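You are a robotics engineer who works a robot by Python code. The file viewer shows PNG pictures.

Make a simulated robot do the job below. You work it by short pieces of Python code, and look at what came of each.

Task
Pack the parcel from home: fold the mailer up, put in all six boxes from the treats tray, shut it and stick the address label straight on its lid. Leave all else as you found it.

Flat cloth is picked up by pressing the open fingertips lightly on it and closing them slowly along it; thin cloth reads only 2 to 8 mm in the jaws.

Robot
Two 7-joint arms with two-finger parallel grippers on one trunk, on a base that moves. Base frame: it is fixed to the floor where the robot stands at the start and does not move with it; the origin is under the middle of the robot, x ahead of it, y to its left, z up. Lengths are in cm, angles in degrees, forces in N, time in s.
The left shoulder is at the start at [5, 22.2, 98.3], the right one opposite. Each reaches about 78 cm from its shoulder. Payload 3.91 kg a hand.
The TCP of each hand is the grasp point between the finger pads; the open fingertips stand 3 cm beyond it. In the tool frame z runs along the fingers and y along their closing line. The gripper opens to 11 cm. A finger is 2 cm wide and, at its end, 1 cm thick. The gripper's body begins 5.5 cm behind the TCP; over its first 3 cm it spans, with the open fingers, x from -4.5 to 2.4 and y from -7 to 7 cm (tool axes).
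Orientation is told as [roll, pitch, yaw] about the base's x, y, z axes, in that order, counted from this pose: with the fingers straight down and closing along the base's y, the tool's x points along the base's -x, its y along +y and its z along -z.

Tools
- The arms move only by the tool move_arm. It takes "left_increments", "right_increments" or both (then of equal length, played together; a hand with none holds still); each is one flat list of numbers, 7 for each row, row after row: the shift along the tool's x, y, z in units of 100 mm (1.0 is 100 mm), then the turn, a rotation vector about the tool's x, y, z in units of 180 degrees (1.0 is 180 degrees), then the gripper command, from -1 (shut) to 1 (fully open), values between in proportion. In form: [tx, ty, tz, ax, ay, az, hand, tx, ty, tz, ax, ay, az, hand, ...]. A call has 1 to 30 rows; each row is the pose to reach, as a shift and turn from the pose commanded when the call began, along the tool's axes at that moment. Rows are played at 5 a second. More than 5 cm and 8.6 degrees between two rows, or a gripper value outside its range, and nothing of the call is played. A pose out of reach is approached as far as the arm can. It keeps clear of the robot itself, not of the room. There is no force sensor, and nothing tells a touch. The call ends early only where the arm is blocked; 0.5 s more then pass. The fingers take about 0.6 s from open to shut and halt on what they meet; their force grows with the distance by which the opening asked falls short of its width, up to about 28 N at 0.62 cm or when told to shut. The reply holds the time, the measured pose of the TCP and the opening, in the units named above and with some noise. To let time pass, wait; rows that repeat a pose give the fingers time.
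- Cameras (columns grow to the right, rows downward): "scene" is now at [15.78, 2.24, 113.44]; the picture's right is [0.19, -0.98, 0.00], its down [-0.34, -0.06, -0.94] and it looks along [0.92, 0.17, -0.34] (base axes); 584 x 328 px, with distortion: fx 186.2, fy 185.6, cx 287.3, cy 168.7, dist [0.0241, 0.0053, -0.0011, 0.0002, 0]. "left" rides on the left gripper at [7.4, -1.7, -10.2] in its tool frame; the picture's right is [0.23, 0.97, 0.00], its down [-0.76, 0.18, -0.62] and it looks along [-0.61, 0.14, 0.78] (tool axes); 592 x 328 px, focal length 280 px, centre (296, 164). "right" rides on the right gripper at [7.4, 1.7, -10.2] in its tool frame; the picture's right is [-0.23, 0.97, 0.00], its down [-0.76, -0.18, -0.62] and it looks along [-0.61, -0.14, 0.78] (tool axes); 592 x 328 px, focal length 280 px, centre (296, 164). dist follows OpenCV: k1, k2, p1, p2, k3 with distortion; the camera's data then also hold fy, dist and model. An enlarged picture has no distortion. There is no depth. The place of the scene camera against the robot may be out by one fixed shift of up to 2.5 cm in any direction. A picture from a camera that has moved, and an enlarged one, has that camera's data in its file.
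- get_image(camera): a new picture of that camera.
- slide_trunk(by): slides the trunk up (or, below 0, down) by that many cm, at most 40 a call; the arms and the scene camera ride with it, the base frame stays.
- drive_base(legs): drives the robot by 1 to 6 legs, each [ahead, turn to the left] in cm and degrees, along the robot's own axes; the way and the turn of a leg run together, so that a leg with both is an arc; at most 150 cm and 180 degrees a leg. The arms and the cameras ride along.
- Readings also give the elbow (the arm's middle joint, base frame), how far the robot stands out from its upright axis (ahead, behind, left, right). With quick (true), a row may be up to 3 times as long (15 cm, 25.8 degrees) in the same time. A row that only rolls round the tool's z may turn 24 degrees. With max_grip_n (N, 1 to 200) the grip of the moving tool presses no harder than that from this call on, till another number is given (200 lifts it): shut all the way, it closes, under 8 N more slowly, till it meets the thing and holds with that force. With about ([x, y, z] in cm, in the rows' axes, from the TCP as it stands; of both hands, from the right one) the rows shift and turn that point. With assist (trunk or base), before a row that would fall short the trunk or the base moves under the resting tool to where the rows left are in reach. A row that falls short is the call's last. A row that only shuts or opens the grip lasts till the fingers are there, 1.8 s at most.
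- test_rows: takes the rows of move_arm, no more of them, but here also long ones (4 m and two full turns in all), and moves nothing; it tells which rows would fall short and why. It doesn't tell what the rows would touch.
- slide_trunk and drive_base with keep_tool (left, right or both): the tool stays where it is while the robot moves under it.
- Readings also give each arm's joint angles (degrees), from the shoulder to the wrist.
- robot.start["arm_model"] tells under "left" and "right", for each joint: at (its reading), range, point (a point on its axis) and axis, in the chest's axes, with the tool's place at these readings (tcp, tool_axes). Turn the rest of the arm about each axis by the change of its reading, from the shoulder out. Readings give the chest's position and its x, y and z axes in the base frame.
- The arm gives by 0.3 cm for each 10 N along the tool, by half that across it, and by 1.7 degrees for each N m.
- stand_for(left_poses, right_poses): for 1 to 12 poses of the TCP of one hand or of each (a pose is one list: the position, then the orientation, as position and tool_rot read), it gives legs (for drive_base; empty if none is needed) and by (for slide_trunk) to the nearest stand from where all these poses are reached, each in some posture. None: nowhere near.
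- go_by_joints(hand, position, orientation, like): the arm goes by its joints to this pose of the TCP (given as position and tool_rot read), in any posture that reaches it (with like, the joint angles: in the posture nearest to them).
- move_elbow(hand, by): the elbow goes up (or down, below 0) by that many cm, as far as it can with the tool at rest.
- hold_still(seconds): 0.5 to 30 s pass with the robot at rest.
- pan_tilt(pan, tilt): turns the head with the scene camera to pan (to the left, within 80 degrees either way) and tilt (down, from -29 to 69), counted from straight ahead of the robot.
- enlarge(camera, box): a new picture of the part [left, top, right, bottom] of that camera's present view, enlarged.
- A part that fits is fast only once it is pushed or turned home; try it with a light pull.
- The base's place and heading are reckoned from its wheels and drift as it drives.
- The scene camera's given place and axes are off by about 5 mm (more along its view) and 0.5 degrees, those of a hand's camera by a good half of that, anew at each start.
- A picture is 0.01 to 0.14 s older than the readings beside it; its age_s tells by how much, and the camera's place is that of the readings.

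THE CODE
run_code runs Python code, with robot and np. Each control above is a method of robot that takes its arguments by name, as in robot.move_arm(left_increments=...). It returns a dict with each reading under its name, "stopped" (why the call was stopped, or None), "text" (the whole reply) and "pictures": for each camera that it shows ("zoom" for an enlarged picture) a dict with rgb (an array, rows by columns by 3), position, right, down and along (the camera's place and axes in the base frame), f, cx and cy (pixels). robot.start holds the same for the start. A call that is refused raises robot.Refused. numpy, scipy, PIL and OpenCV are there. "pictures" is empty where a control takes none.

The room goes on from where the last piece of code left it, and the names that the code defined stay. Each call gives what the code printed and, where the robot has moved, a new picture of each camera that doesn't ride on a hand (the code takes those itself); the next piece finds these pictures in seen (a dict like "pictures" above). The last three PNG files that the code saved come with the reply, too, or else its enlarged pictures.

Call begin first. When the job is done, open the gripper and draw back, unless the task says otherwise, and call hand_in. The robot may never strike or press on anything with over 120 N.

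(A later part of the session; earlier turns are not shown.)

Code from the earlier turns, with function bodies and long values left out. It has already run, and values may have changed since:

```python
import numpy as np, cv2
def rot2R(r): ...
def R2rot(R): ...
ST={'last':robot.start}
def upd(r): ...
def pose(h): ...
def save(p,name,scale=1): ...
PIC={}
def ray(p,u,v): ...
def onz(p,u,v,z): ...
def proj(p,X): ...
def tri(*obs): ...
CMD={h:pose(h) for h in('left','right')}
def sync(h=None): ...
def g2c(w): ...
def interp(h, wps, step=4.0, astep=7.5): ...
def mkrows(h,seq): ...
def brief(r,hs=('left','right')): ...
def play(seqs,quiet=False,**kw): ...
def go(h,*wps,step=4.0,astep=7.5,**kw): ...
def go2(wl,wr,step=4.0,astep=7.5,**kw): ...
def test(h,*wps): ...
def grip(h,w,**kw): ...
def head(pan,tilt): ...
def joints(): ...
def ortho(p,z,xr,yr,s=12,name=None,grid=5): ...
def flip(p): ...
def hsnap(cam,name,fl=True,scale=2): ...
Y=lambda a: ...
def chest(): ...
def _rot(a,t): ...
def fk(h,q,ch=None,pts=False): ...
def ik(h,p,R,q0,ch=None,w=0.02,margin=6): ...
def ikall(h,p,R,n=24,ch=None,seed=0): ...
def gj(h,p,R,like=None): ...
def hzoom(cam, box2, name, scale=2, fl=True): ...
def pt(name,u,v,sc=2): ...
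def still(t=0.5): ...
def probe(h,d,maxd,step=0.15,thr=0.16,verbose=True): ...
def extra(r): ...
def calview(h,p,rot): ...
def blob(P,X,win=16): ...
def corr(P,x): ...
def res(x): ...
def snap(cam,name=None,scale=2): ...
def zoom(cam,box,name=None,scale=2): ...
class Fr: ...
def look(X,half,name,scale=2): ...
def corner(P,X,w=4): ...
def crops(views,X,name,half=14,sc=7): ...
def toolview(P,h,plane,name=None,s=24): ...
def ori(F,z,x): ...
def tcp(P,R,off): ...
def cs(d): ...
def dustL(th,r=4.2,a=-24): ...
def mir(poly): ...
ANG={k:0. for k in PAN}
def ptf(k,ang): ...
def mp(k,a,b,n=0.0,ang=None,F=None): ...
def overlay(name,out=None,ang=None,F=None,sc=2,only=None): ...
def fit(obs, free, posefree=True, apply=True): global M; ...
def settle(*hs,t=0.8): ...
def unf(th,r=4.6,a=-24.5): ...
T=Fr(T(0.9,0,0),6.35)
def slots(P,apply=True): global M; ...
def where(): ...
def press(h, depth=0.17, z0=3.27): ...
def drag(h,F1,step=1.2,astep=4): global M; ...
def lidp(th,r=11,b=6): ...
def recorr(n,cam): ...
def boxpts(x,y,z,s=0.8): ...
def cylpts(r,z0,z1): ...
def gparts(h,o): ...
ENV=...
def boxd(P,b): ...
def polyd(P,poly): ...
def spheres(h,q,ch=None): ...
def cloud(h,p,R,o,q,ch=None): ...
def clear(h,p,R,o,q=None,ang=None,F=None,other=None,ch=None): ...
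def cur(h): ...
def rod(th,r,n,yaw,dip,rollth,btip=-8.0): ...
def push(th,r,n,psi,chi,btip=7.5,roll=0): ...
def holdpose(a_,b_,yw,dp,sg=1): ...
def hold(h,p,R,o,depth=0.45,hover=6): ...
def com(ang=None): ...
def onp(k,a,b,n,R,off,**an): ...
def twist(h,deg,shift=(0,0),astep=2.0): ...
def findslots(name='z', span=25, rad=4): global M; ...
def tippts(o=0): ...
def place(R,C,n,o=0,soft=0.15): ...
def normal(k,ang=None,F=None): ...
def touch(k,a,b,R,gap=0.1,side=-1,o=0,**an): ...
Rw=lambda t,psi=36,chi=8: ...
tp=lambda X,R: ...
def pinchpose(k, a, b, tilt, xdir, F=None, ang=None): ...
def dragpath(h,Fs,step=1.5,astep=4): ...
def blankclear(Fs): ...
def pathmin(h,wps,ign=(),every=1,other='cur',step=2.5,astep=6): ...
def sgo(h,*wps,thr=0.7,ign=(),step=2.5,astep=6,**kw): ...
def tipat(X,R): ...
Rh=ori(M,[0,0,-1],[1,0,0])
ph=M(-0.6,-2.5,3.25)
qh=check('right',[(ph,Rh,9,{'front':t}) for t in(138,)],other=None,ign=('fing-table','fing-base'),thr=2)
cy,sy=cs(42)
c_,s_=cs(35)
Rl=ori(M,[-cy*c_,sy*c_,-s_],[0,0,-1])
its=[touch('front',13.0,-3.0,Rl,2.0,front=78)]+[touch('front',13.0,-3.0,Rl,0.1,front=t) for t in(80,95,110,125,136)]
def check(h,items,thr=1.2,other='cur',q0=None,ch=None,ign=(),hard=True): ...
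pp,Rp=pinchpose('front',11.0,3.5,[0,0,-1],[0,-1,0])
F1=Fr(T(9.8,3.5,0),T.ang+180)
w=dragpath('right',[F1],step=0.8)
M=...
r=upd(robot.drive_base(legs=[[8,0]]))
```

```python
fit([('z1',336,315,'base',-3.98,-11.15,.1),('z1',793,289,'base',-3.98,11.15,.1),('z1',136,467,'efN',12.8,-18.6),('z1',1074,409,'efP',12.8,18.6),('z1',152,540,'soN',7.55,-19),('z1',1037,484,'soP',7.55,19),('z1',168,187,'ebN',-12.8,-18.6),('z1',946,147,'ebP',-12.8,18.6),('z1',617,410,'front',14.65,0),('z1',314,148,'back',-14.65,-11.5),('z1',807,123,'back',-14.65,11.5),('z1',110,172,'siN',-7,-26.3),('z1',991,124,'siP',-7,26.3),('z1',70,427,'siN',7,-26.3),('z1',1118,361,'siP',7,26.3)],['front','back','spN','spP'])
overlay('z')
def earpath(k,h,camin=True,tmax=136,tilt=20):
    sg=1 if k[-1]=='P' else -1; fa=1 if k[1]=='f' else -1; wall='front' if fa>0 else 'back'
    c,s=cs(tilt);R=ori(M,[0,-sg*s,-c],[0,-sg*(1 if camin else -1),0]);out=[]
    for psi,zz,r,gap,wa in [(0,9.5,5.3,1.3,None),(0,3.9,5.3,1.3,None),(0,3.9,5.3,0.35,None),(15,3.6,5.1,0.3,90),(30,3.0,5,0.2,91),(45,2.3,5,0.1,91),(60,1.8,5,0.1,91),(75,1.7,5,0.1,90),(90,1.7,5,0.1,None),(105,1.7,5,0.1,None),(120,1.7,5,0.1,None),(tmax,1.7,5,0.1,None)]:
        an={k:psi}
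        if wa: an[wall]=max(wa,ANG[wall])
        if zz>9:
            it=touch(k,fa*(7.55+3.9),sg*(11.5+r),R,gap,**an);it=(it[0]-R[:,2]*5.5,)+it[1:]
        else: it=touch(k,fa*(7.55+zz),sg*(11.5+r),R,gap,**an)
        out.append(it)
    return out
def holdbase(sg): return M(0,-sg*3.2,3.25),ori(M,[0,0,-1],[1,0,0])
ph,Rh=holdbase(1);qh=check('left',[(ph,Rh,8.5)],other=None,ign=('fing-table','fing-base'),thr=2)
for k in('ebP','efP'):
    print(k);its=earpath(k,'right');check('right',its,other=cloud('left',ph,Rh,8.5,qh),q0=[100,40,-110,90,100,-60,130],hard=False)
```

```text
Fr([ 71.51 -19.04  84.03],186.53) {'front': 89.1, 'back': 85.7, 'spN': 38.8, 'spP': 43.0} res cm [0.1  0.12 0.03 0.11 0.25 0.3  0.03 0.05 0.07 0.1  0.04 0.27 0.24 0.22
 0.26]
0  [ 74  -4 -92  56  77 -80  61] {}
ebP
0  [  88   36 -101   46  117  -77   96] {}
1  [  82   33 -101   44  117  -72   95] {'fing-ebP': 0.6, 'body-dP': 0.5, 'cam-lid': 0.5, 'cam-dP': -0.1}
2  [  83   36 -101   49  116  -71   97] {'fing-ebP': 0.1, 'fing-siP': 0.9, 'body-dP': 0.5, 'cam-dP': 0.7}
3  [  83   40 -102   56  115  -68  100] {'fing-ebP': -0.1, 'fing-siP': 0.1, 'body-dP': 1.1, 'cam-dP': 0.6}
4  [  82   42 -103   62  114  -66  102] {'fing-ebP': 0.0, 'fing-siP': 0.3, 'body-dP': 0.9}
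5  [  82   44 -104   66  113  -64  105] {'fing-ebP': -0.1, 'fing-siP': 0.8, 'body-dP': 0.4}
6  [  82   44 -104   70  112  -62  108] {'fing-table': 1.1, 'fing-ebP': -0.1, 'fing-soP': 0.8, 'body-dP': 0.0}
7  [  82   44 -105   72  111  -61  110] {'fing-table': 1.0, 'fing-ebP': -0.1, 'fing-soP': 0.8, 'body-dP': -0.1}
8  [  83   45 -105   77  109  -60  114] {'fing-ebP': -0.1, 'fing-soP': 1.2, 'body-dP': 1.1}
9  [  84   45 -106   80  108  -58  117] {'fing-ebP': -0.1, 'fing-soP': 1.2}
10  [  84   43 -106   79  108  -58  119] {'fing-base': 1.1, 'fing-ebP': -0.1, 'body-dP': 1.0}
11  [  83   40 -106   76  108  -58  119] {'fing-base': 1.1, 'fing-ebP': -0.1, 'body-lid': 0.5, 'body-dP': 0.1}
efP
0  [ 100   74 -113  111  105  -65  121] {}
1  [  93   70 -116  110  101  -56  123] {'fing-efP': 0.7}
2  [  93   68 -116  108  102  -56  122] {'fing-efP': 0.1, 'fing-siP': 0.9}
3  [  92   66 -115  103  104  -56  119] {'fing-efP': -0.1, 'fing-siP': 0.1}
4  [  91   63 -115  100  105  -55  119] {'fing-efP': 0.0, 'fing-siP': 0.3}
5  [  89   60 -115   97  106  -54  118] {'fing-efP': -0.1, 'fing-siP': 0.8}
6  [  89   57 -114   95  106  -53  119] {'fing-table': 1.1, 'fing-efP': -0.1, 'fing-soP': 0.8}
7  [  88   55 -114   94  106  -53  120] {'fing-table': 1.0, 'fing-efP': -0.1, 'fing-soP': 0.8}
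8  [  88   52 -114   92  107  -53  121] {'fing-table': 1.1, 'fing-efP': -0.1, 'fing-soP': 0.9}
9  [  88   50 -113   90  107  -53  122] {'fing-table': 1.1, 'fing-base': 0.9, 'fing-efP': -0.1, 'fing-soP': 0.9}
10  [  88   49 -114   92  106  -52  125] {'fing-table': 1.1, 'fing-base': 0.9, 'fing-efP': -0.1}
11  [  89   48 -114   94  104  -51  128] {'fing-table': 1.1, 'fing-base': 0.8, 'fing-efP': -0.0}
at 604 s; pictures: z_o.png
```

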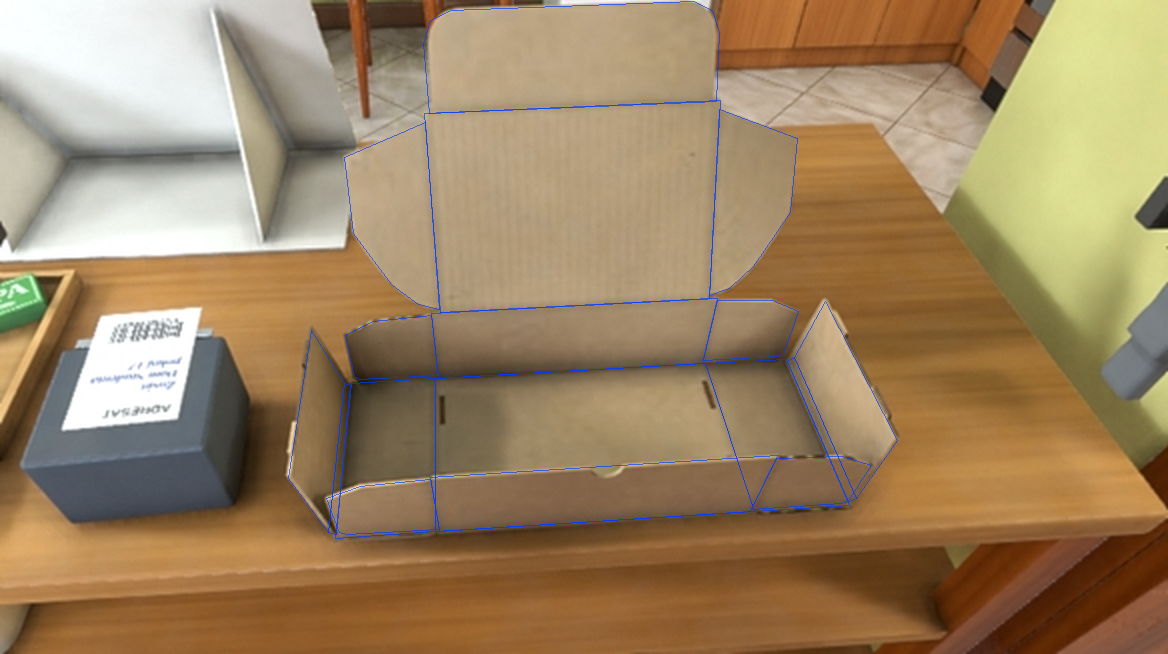

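```python
def earpath(k,camin=False,tmax=136):
    sg=1 if k[-1]=='P' else -1; fa=1 if k[1]=='f' else -1; wall='front' if fa>0 else 'back';out=[]
    for psi,zz,r,gap,wa,tl,ln in [(0,9.5,5.3,1.2,None,21,0),(0,3.9,5.3,1.2,None,21,0),(0,3.9,5.2,0.35,None,20,0),(15,3.7,4.8,0.3,90,19,1),(30,3.2,4.8,0.2,91,18,4),(45,2.5,4.9,0.1,91,17,9),(60,2.0,5,0.1,91,16,13),(75,1.8,5,0.1,90,15,15),(90,1.8,5,0.1,None,15,15),(105,1.8,5,0.1,None,15,15),(120,1.8,5,0.1,None,15,16),(tmax,1.8,5,0.1,None,15,17)]:
        if fa>0: tl=min(tl,12);ln=0
        R=ori(M,[-np.tan(np.radians(ln)),-sg*np.tan(np.radians(tl)),-1],[0,-sg*(1 if camin else -1),0])
        an={k:psi}
        if wa: an[wall]=max(wa,ANG[wall])
        if zz>9:
            it=touch(k,fa*(7.55+3.9),sg*(11.5+r),R,gap,**an);it=(it[0]-R[:,2]*4.5+M.R@[0,sg*0.7,0],)+it[1:]
        else: it=touch(k,fa*(7.55+zz),sg*(11.5+r),R,gap,**an)
        out.append(it)
    return out
IG=('fing-table','fing-base','fing-soP','fing-soN')
ph,Rh=holdbase(1);qh=check('left',[(ph,Rh,8.5)],other=None,ign=IG,thr=2)
for k in('ebP','efP'):
    print(k);its=earpath(k);check('right',its,other=cloud('left',ph,Rh,8.5,qh),q0=[100,40,-110,90,100,-60,-60],hard=False,ign=IG+('fing-'+k,))
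ph,Rh=holdbase(-1);qh=check('right',[(ph,Rh,8.5)],other=None,ign=IG,thr=2)
for k in('ebN','efN'):
    print(k);its=earpath(k);check('left',its,other=cloud('right',ph,Rh,8.5,qh),q0=[80,30,-80,90,90,-80,-30],hard=False,ign=IG+('fing-'+k,))
```

```text
0  [ 74  -4 -92  56  77 -80  61] {}
ebP
0  [  86   36 -101   45  118  -77  -86] {}
1  [  82   33 -101   44  118  -72  -86] {'body-dP': -0.1}
2  [  83   36 -102   49  117  -70  -83] {'fing-siP': 1.0, 'body-dP': 0.4}
3  [  84   40 -103   58  114  -67  -79] {'fing-siP': 0.5, 'body-dP': 0.7}
4  [  84   45 -105   68  110  -61  -73] {'fing-siP': 0.7, 'body-dP': 0.4}
5  [  85   49 -107   79  103  -53  -67] {'body-dP': 0.1}
6  [  85   51 -109   86   95  -48  -59] {'body-siP': 0.6}
7  [  86   51 -110   90   89  -46  -52] {}
8  [  87   51 -111   94   87  -46  -48] {}
9  [  87   50 -111   96   84  -46  -44] {}
10  [  86   48 -111   95   82  -45  -41] {}
11  [  86   46 -111   94   80  -45  -39] {}
efP
0  [ 102   70 -116  114   97  -67  -50] {}
1  [  96   66 -118  112   93  -60  -47] {}
2  [  96   64 -118  110   94  -60  -47] {}
3  [  95   63 -117  106   95  -59  -50] {'fing-siP': 0.9}
4  [  94   60 -117  103   97  -59  -51] {}
5  [  93   57 -117  100   97  -58  -51] {}
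6  [  92   54 -116   98   98  -57  -51] {}
7  [  91   52 -116   96   98  -57  -50] {}
8  [  91   49 -115   94   99  -57  -49] {}
9  [  90   46 -115   92   99  -57  -48] {}
10  [  91   45 -115   93   98  -57  -46] {}
11  [  91   45 -115   96   97  -56  -43] {}
0  [  87   26 -111   83   90  -67   58] {}
ebN
0  [ 77  20 -77  51  94 -78 -62] {}
1  [ 73  15 -78  46  93 -74 -64] {'body-dN': -0.1}
2  [ 73  17 -79  51  92 -74 -61] {'body-dN': 0.4}
3  [ 72  21 -80  60  89 -72 -56] {'body-dN': 0.7}
4  [ 72  24 -82  69  85 -69 -50] {'body-dN': 0.3}
5  [ 70  27 -84  77  78 -65 -43] {'body-dN': -0.0}
6  [ 70  28 -85  83  71 -63 -36] {}
7  [ 70  27 -86  86  67 -63 -31] {}
8  [ 70  26 -87  88  65 -64 -28] {}
9  [ 69  24 -87  88  64 -64 -26] {}
10  [ 69  22 -88  87  63 -64 -25] {}
11  [ 70  19 -88  84  62 -63 -25] {}
efN
0  [ 75  42 -85 114  82 -79 -20] {}
1  [ 71  38 -88 110  77 -75 -19] {}
2  [ 71  37 -88 108  77 -75 -20] {}
3  [ 71  37 -87 105  78 -74 -23] {}
4  [ 71  35 -87 101  78 -74 -25] {}
5  [ 71  32 -88  97  78 -73 -27] {}
6  [ 71  30 -88  93  78 -73 -27] {}
7  [ 71  27 -88  91  78 -73 -27] {}
8  [ 71  24 -87  87  79 -73 -28] {}
9  [ 71  21 -87  83  79 -73 -29] {}
10  [ 71  20 -88  83  79 -73 -27] {}
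11  [ 71  18 -88  84  78 -73 -25] {}
at 604 s; pictures: none, as the robot has not moved
```

```python
EK=[(0,9.5,5.3,1.1,None,25,0),(0,3.9,5.3,1.1,None,25,0),(0,3.9,5.2,0.35,None,23,0),(15,3.7,4.7,0.3,90,20,2),(30,3.3,4.7,0.2,91,19,6),(45,2.7,4.9,0.1,91,18,12),(60,2.2,5,0.1,91,16,14),(75,2.0,5,0.1,90,15,15),(90,1.9,5,0.1,None,15,15),(105,1.9,5,0.1,None,15,15),(120,1.9,5,0.1,None,15,16),(136,1.9,5,0.1,None,15,17)]
def earpath(k,tmax=136):
    sg=1 if k[-1]=='P' else -1; fa=1 if k[1]=='f' else -1; wall='front' if fa>0 else 'back';out=[]
    for psi,zz,r,gap,wa,tl,ln in EK:
        if psi==136: psi=tmax
        if fa>0: tl=min(tl,12);ln=0
        R=ori(M,[-np.tan(np.radians(ln)),-sg*np.tan(np.radians(tl)),-1],[0,sg,0])
        an={k:psi}
        if wa: an[wall]=max(wa,ANG[wall])
        if zz>9:
            it=touch(k,fa*(7.55+3.9),sg*(11.5+r),R,gap,**an);it=(it[0]-R[:,2]*4.5+M.R@[0,sg*0.7,0],)+it[1:]
        else: it=touch(k,fa*(7.55+zz),sg*(11.5+r),R,gap,**an)
        out.append(it)
    return out
def doear(h,k,tmax=136,via=()):
    its=earpath(k,tmax);ho='left' if h=='right' else 'right'
    sgo(h,*via,(its[0][0]+[0,0,2],its[0][1],-1),its[0][:2],thr=0.4);settle(h)
    check(h,its,ign=IG+('fing-'+k,),thr=0.6)
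    go(h,its[1][:2],step=1.2,quiet=True);settle(h)
    go(h,*[i[:2] for i in its[2:]],step=0.7,astep=3);still();print('holder lag',pose(ho)[0]-CMD[ho][0])
    ANG[k]=tmax;look(M(0,8 if k[-1]=='P' else -8,3),22,'z');overlay('z')
    back=[i[:2] for i in its[-2:6:-1]]
    go(h,*back,(back[-1][0]-back[-1][1][:,2]*8,None),step=1.5);settle(h);ANG[k]=90
ph,Rh=holdbase(1)
sgo('left',(T(2,14,22),Rh,g2c(8.5)),(ph+[0,0,9],Rh));hold('left',ph,Rh,8.5,0.7)
doear('right','ebP',via=[(T(5,-20,20),Y(96),-1)])
look(M(0,8,3),22,'z1');overlay('z1')
```

```text
path left 15 {} ik 0.0 [ 83  -2 -88  63  82 -89  64]
l [71.17, -15.66, 96.5] [0.0, -0.1, 6.2] o=8.48 t=607.7 err [[0.03, 0.2, 0.22]]
hold left lag [-0.07 -0.1   0.79] height 0.09
  path right 24 {'fing-siP': (1.9, 23)} ik 0.0 [  87   37 -104   42  126  -77  -90]
r [83.69, -38.45, 94.69] [-0.2, -25.2, 96.8] o=0.0 t=618.3 err [[-0.08, 0.11, 0.15]]
0  [  87   37 -102   42  125  -77  -90] {}
1  [  82   34 -103   42  124  -72  -89] {'body-dP': 0.1}
2  [  84   36 -104   48  122  -70  -86] {}
3  [  86   41 -107   60  118  -65  -79] {'fing-siP': 0.5}
4  [  87   46 -108   71  112  -58  -74] {'body-dP': 0.2}
5  [  88   50 -111   82  104  -49  -66] {}
6  [  90   51 -113   88   97  -46  -58] {}
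7  [  90   50 -114   91   92  -45  -52] {}
8  [  91   50 -115   94   89  -45  -47] {}
9  [  91   49 -115   96   87  -45  -43] {}
10  [  91   47 -116   96   84  -44  -41] {}
11  [  90   45 -115   95   83  -43  -39] {}
r [76.21, -29.72, 89.1] [-17.7, -15.4, 98.8] o=0.0 t=626.9 err [[1.15, -1.39, 0.63]]
holder lag [-0.36  0.39  0.72]
r [74.62, -35.48, 96.25] [-15.5, -13.8, 100.4] o=0.0 t=630.8 err [[0.28, -0.06, -0.06]]
at 632 s; pictures: scene, z_o.png, z1.png, z1_o.png
```

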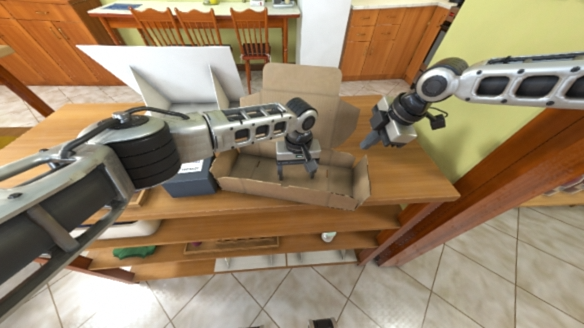

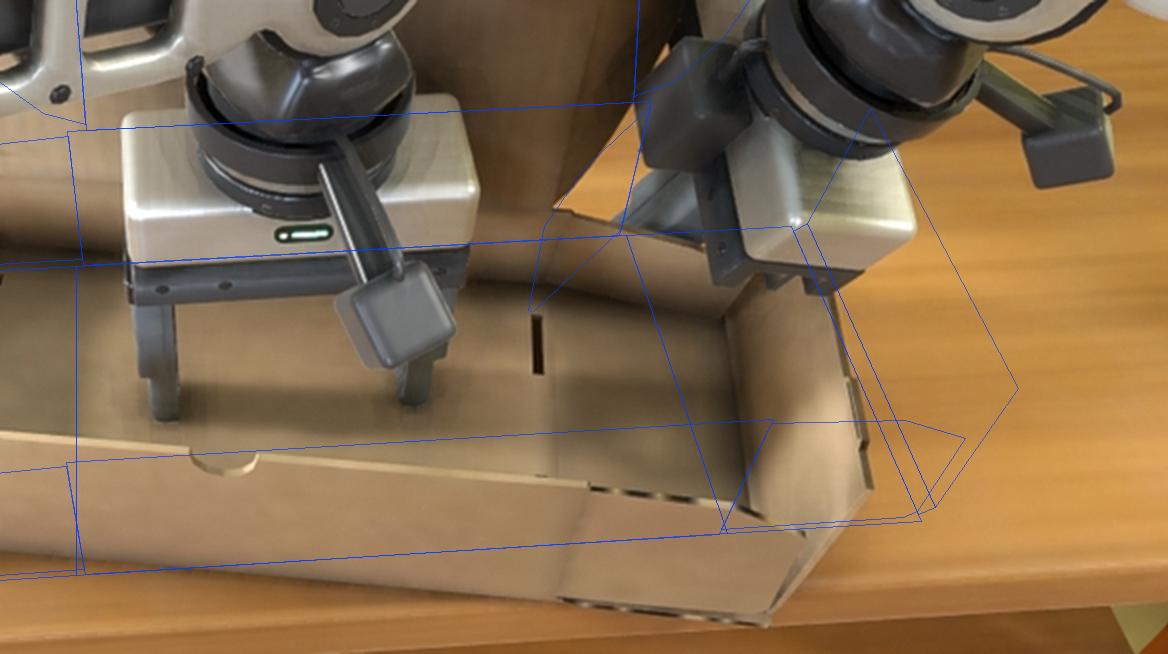

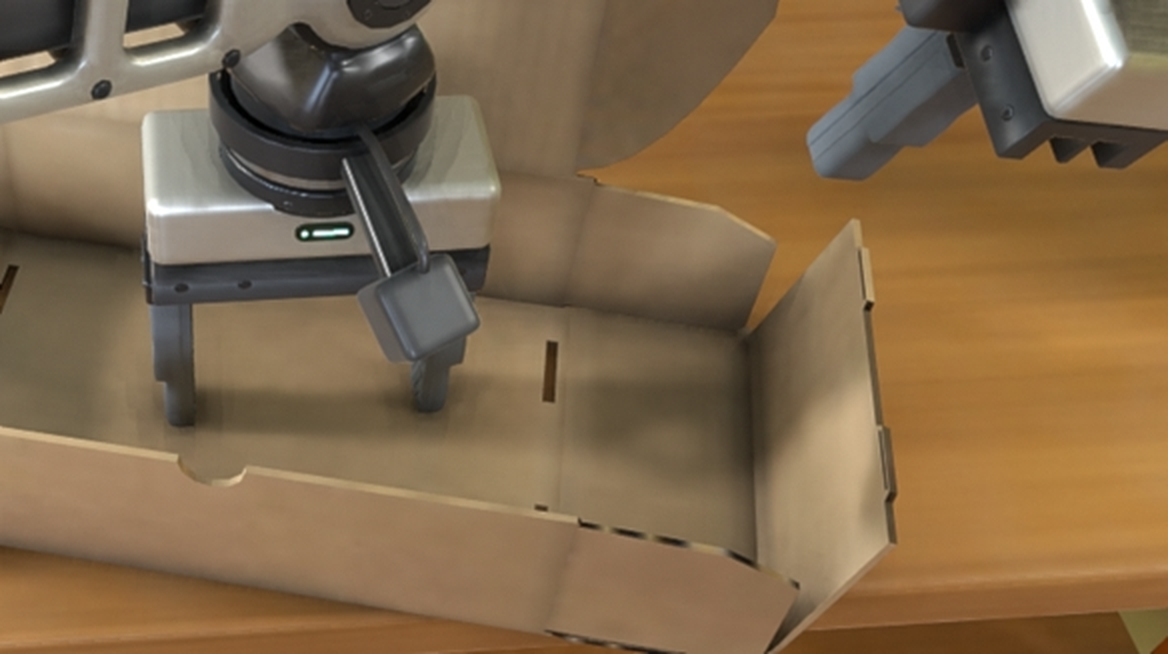

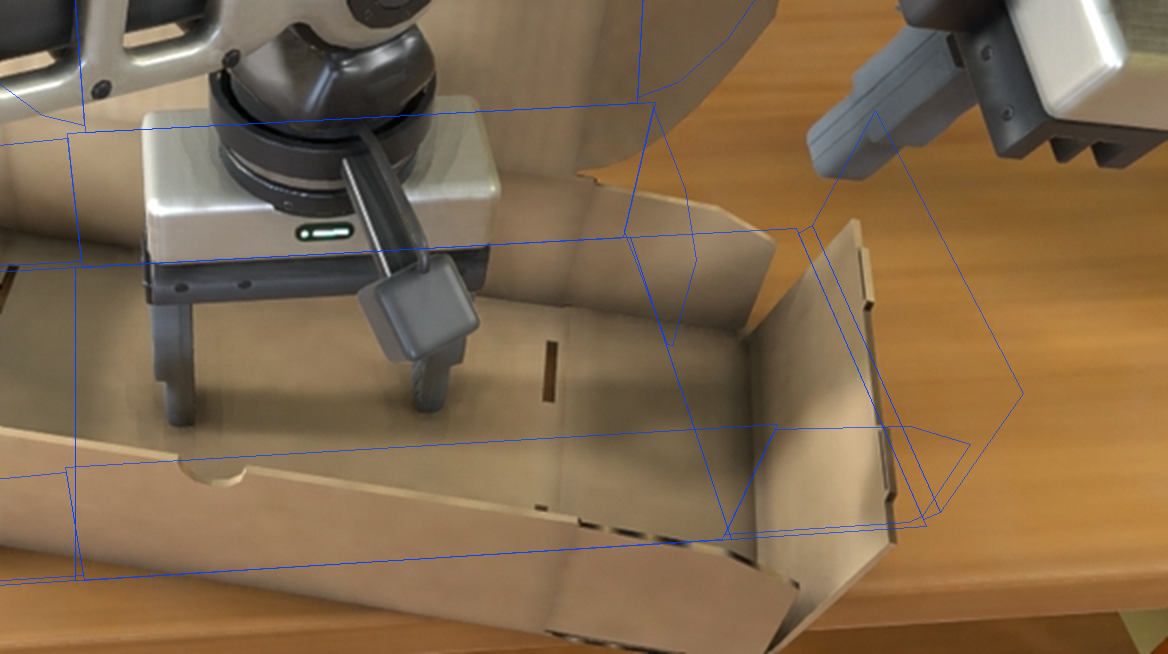

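```python
ANG['ebP']=0
go('left',(pose('left')[0]+[0,0,2],None),(pose('left')[0]+[0,0,10],None),step=2,quiet=True);settle('left')
go('left',(T(-6,24,26),None));go('right',(T(0,-22,20),None));settle('left','right')
z=look(T(10,15,3),40,'z');z=look(M(0,-2,3),28,'z1');ortho(T.cam(PIC['z']),0,(-8,40),(-30,55),12,'o',2)
```

```text
l [53.04, -1.11, 109.6] [0.0, -0.1, 6.6] o=8.47 t=636.7 err [[-0.14, -0.39, -0.43]]
r [64.37, -45.77, 103.58] [-15.6, -13.8, 100.4] o=0.0 t=638.2 err [[0.14, 0.01, -0.45]]
at 639 s; pictures: scene, z.png, z1.png, o.png
```

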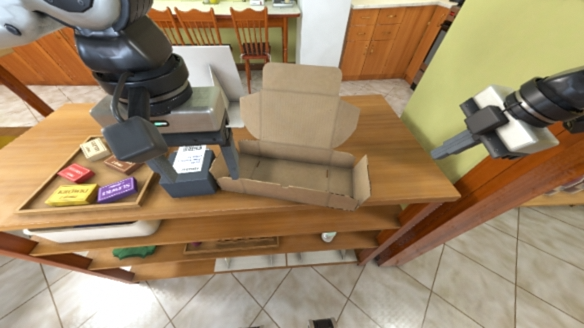

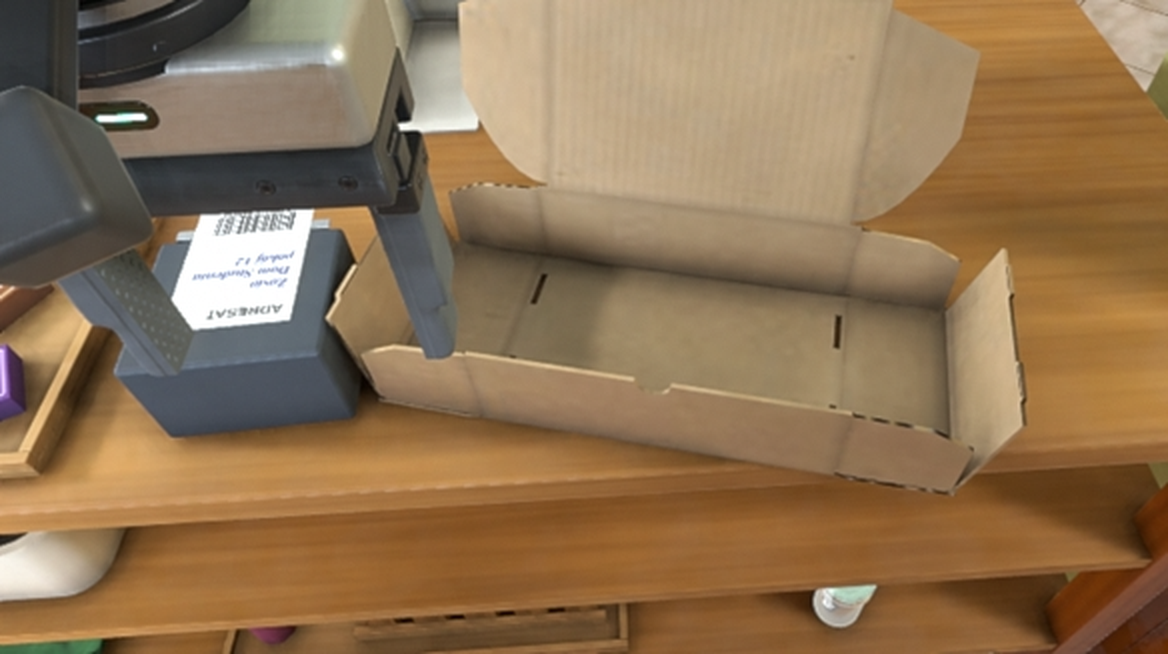

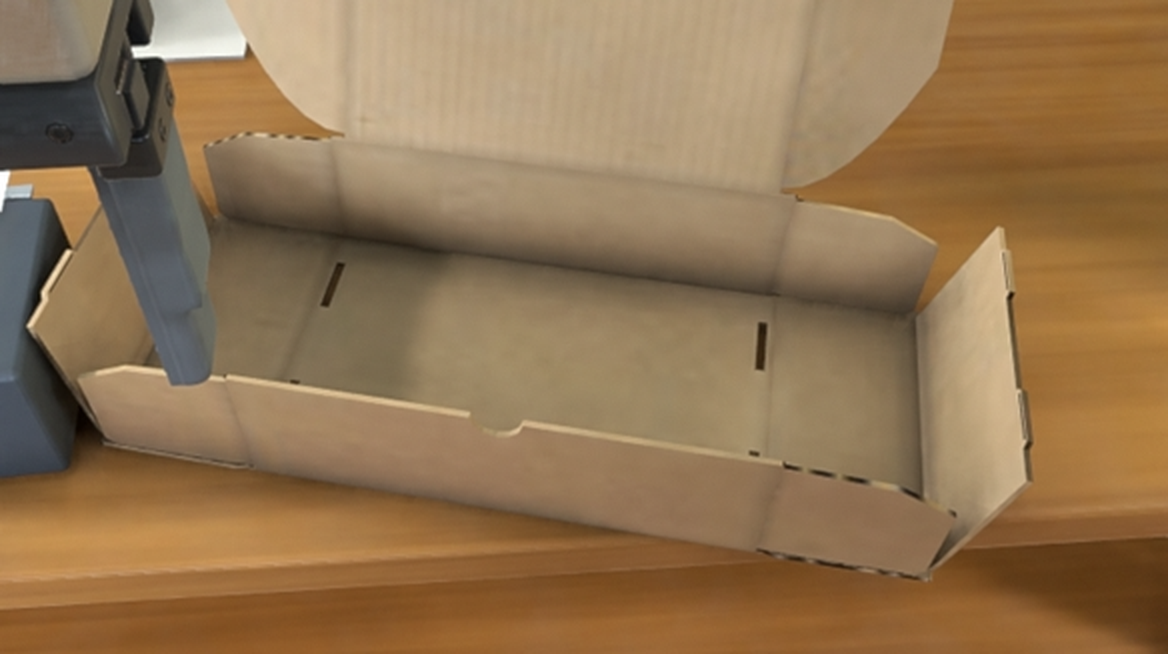

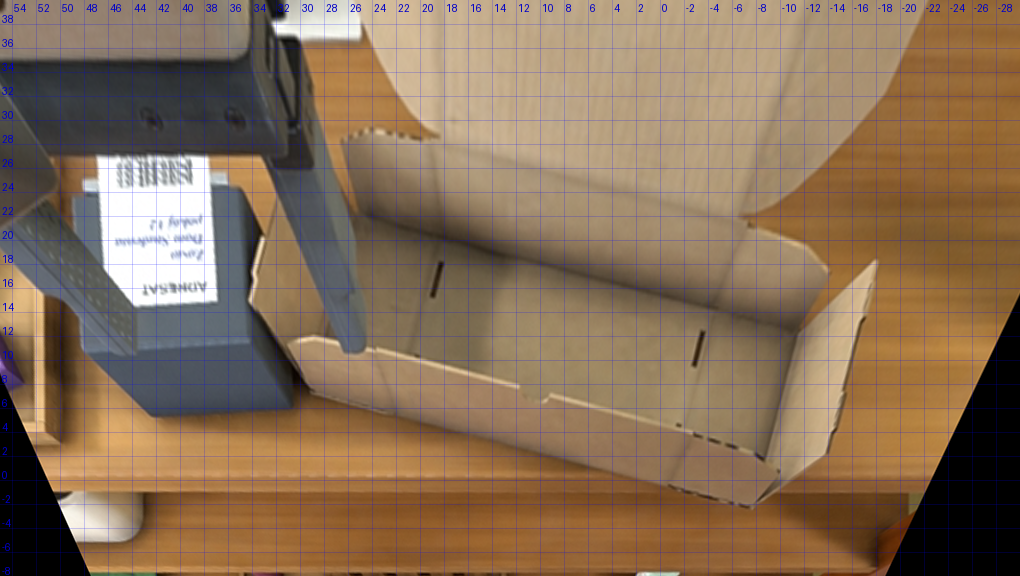

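```python
fit([('z1',333,285,'base',-3.98,-11.15,.1),('z1',762,347,'base',-3.98,11.15,.1),('z1',79,376,'efN',12.8,-18.6),('z1',955,514,'efP',12.8,18.6),('z1',103,444,'soN',7.55,-19),('z1',931,579,'soP',7.55,19),('z1',205,147,'ebN',-12.8,-18.6),('z1',937,243,'ebP',-12.8,18.6),('z1',496,417,'front',14.65,0),('z1',334,138,'back',-14.65,-11.5),('z1',796,196,'back',-14.65,11.5),('z1',1001,228,'siP',-7,26.3),('z1',28,326,'siN',7,-26.3),('z1',1031,481,'siP',7,26.3),('z',979,52,'dP',-26.5,16.9)],['front','back','spN','spP','ebP','lid'])
overlay('z1')
pp,Rp=pinchpose('front',11.0,3.5,[0,0,-1],[0,-1,0])
sgo('right',(T(-2,-18,20),Y(6),g2c(3)),(pp+[0,0,8],Rp));settle('right');go('right',(pp,Rp),step=1.5);settle('right')
go('right',(None,None,-1),max_grip_n=20);settle('right')
Fs=[Fr(T(10,5,0),M.ang+2),Fr(T(9.8,2,0),T.ang+180)];w=dragpath('right',Fs,step=0.8,astep=2)
if go('right',*[x[:2] for x in w]): M=Fs[-1]
still();go('right',(None,None,g2c(3)),max_grip_n=200);settle('right');go('right',(CMD['right'][0]+[0,0,8],None),step=2)
sgo('right',(T(-3,-20,22),Y(6)));settle('right')
z=look(M(7,15,2),8,'z');z=look(M(7,-15,2),8,'z2')
```

```text
Fr([ 70.65 -14.21  84.03],171.74) {'front': 88.7, 'back': 89.6, 'spN': 38.3, 'spP': 34.5, 'ebP': 1.1, 'lid': -32.4} res cm [0.15 0.2  0.14 0.04 0.25 0.21 0.03 0.04 0.02 0.14 0.08 0.22 0.37 0.28
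 0.08]
  path right 34 {} ik 0.0 [ 127    8 -138  105  127  -47  171]
r [62.45, -16.48, 99.1] [-0.1, 0.1, -98.3] o=3.01 t=647.4 err [[-0.15, 0.1, 0.49]]
r [62.68, -16.5, 90.47] [-0.6, -0.3, -98.1] o=3.01 t=649.9 err [[0.08, 0.08, -0.14]]
r [62.67, -16.5, 90.5] [-0.5, -0.2, -98.2] o=0.25 t=652.4 err [[0.0, 0.0, 0.01]]
r [64.03, -25.15, 90.53] [-0.2, -0.1, -83.8] o=0.25 t=656.6 err [[-0.14, -0.09, 0.03]]
r [64.04, -25.15, 90.58] [-0.2, -0.1, -83.8] o=2.94 t=657.7 err [[-0.13, -0.09, 0.08]]
r [63.99, -24.97, 98.78] [-0.1, -0.1, -83.8] o=2.94 t=659.8 err [[-0.05, 0.18, 0.22]]
  path right 15 {} ik 0.0 [ 139   74 -133  121  102  -88   43]
r [61.12, -44.12, 106.14] [0.1, -0.1, 6.3] o=2.94 t=663.1 err [[0.09, -0.0, 0.11]]
at 664 s; pictures: scene, z1_o.png, z.png, z2.png
```

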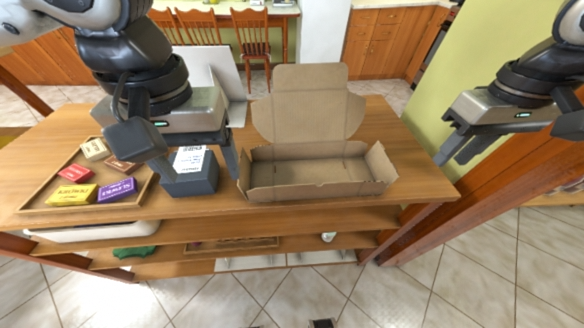

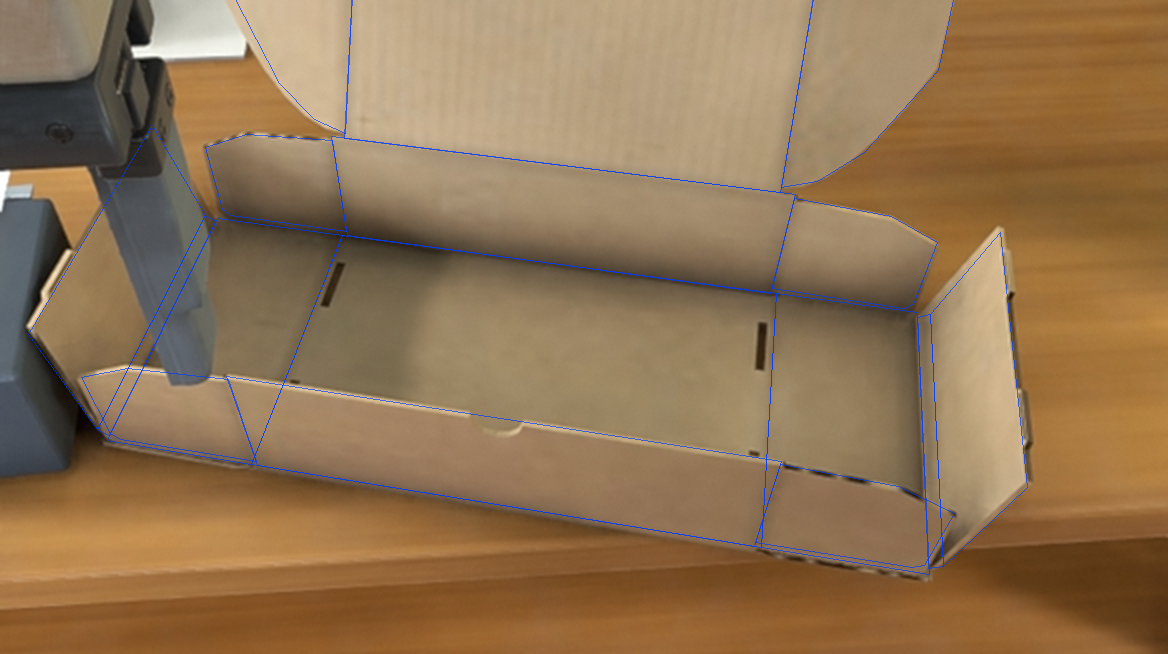

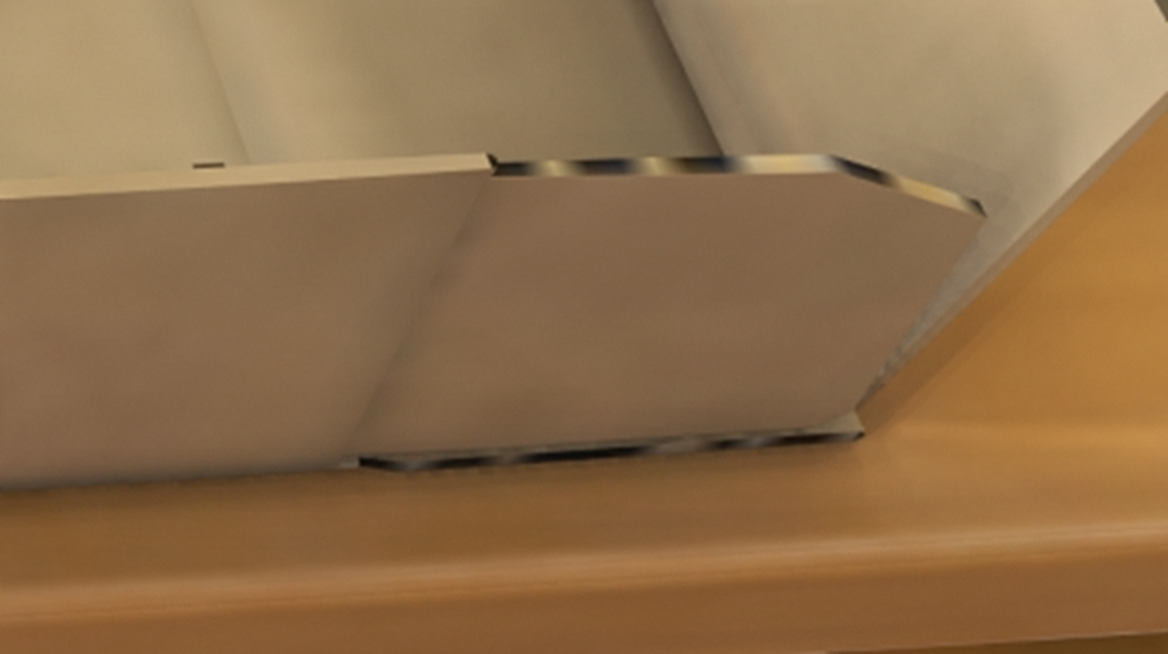

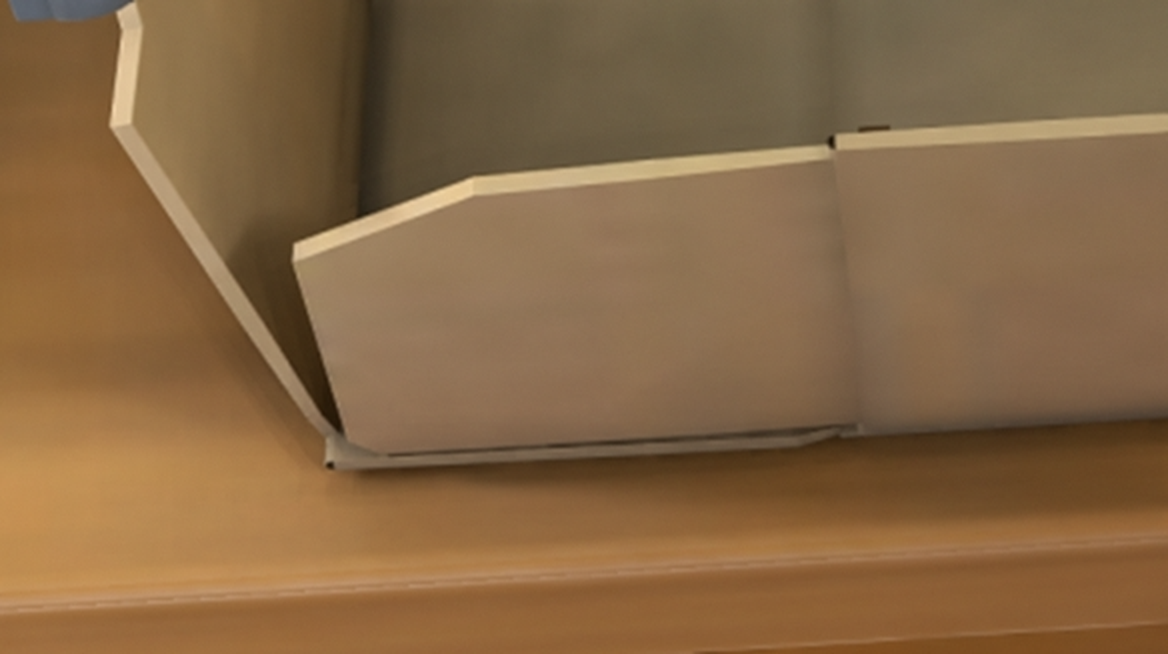

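```python
sgo('left',(T(-8,30,26),None));settle('left')
z=look(M(0,0,3),26,'z1');overlay('z1')
def flatpose(k,a,b,zdir,xdir,**an):
    A=dict(ANG);A.update(an);Rk,tk=ptf(k,A)
    R=M.R@Rk@ori(Fr([0,0,0],0),zdir,xdir);return tcp(mp(k,a,b,0,A),R,[0,0,3]),R
def earpinch(k,psi,wa,o=0.3,up=0,tilt=None,camsg=1):
    sg=1 if k[-1]=='P' else -1; fa=1 if k[1]=='f' else -1; wall='front' if fa>0 else 'back'
    tl=tilt if tilt is not None else (8 if fa>0 else 22)
    p,R=flatpose(k,fa*(7.55+3.3),sg*(16.2 if fa<0 else 16.0),[-fa,-sg*np.tan(np.radians(tl)),0],[0,sg*camsg,0],**{k:psi,wall:wa})
    return p-R[:,2]*up,R,o,{k:psi,wall:wa}
def earplan(k,tmax=134,camsg=1):
    wall='front' if k[1]=='f' else 'back';w0=ANG[wall];s0=ANG[k]
    return [earpinch(k,s0,w0,2.2,5,camsg=camsg),earpinch(k,s0,w0,2.2,camsg=camsg),earpinch(k,s0,82,camsg=camsg)]+[earpinch(k,t,81,camsg=camsg) for t in np.linspace(s0,tmax,10)[1:]]
def holdtilt(sg,b=5.0,dip=65,o=6.5,a=0.3):
    # fingers spread along a, hand leaning away from side sg
    c_,s_=cs(dip);R=ori(M,[0,sg*c_,-s_],[0,-sg,0]);return place(R,M(a,-sg*b,0.25),np.array([0,0,-1.]),o),R
ph,Rh=holdtilt(1);qh=check('left',[(ph,Rh,6.5)],other=None,ign=IG,thr=2,q0=[75,10,-85,70,80,-70,-30],hard=False)
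for k in('ebP','efP'):
  for cg in(1,-1):
    print(k,cg);its=earplan(k,camsg=cg);check('right',its,other=cloud('left',ph,Rh,6.5,qh),q0=[100,40,-110,90,100,-60,-60 if cg>0 else 120],hard=False,ign=IG+('fing-'+k,))
```

```text
path left 3 {} ik 0.0 [  98   53  -76  131  107 -102   80]
l [50.53, 5.19, 110.11] [-0.1, -0.2, 6.6] o=8.47 t=665.0 err [[0.0, 0.17, 0.08]]
0  [ 67  12 -84  72  82 -63 -34] {'body-front': 1.5, 'body-back': 2.0, 'body-lid': 2.0, 'cam-siN': 1.7}
ebP 1
0  [  89   45 -103   59  119  -73  -81] {}
1  [  83   42 -104   57  119  -68  -81] {'body-dP': 0.3}
2  [  82   33 -103   40  122  -79  -86] {'body-dP': 0.3}
3  [  85   41 -105   57  120  -70  -64] {}
4  [  88   46 -109   70  114  -61  -42] {}
5  [  92   49 -113   81  106  -55  -18] {}
6  [  95   49 -117   88   97  -52    8] {}
7  [  97   47 -119   93   88  -53   33] {}
8  [  98   43 -120   94   82  -57   56] {}
9  [  98   37 -120   93   80  -62   75] {}
10  [  97   31 -120   88   82  -67   90] {}
11  [  95   24 -119   81   85  -73  102] {'cam-o_body': 0.3}
ebP -1
0  [  89   45 -103   59  119  -73   99] {}
1  [  83   42 -104   57  119  -68   99] {'body-dP': 0.3}
2  [  82   33 -103   40  122  -79   94] {'body-dP': 0.3}
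3  [  85   41 -106   57  120  -70  116] {}
4  [  88   46 -109   70  114  -61  138] {}
5  [  95   48 -118   81  110  -53  161] {}
6 IKERR 1.5 [ 110   38 -145   84  127  -39  170] {}
7 IKERR 5.4 [ 108   37 -145   80  137  -40  170] {}
8 IKERR 9.4 [ 105   36 -145   76  146  -39  170] {}
9 IKERR 13.2 [ 103   37 -145   77  156  -31  170] {}
10 IKERR 16.4 [ 101   42 -145   87  162  -10  170] {}
11 IKERR 19.7 [  98   47 -145  100  162   15  170] {}
efP 1
0  [ 103   66 -117  112   95  -68  -46] {}
1  [  97   63 -119  109   90  -61  -45] {}
2  [  97   67 -120  116   80  -56  -39] {}
3  [  97   64 -119  113   83  -57  -56] {}
4  [  97   61 -119  109   87  -59  -72] {}
5  [  97   57 -118  106   89  -61  -87] {}
6  [  97   53 -118  104   90  -63 -100] {}
7  [  97   50 -118  102   90  -65 -113] {}
8  [  97   46 -118  101   90  -66 -125] {}
9  [  98   44 -119  102   89  -67 -136] {}
10  [  98   41 -119  103   87  -68 -146] {}
11  [  99   39 -120  106   84  -68 -156] {}
efP -1
0  [ 103   66 -117  112   95  -68  134] {}
1  [  97   63 -119  109   90  -61  135] {}
2  [  97   67 -120  116   80  -56  141] {}
3  [  97   64 -119  113   83  -57  124] {}
4  [  97   61 -119  109   87  -59  108] {}
5  [  97   57 -118  106   89  -61   93] {}
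6  [  97   53 -118  104   90  -63   80] {}
7  [  97   50 -118  102   90  -65   67] {}
8  [  97   46 -118  101   90  -66   55] {}
9  [  98   44 -119  102   89  -67   44] {}
10  [  98   41 -119  103   87  -68   34] {}
11  [  99   39 -120  106   84  -68   24] {}
at 666 s; pictures: scene, z1.png, z1_o.png
```

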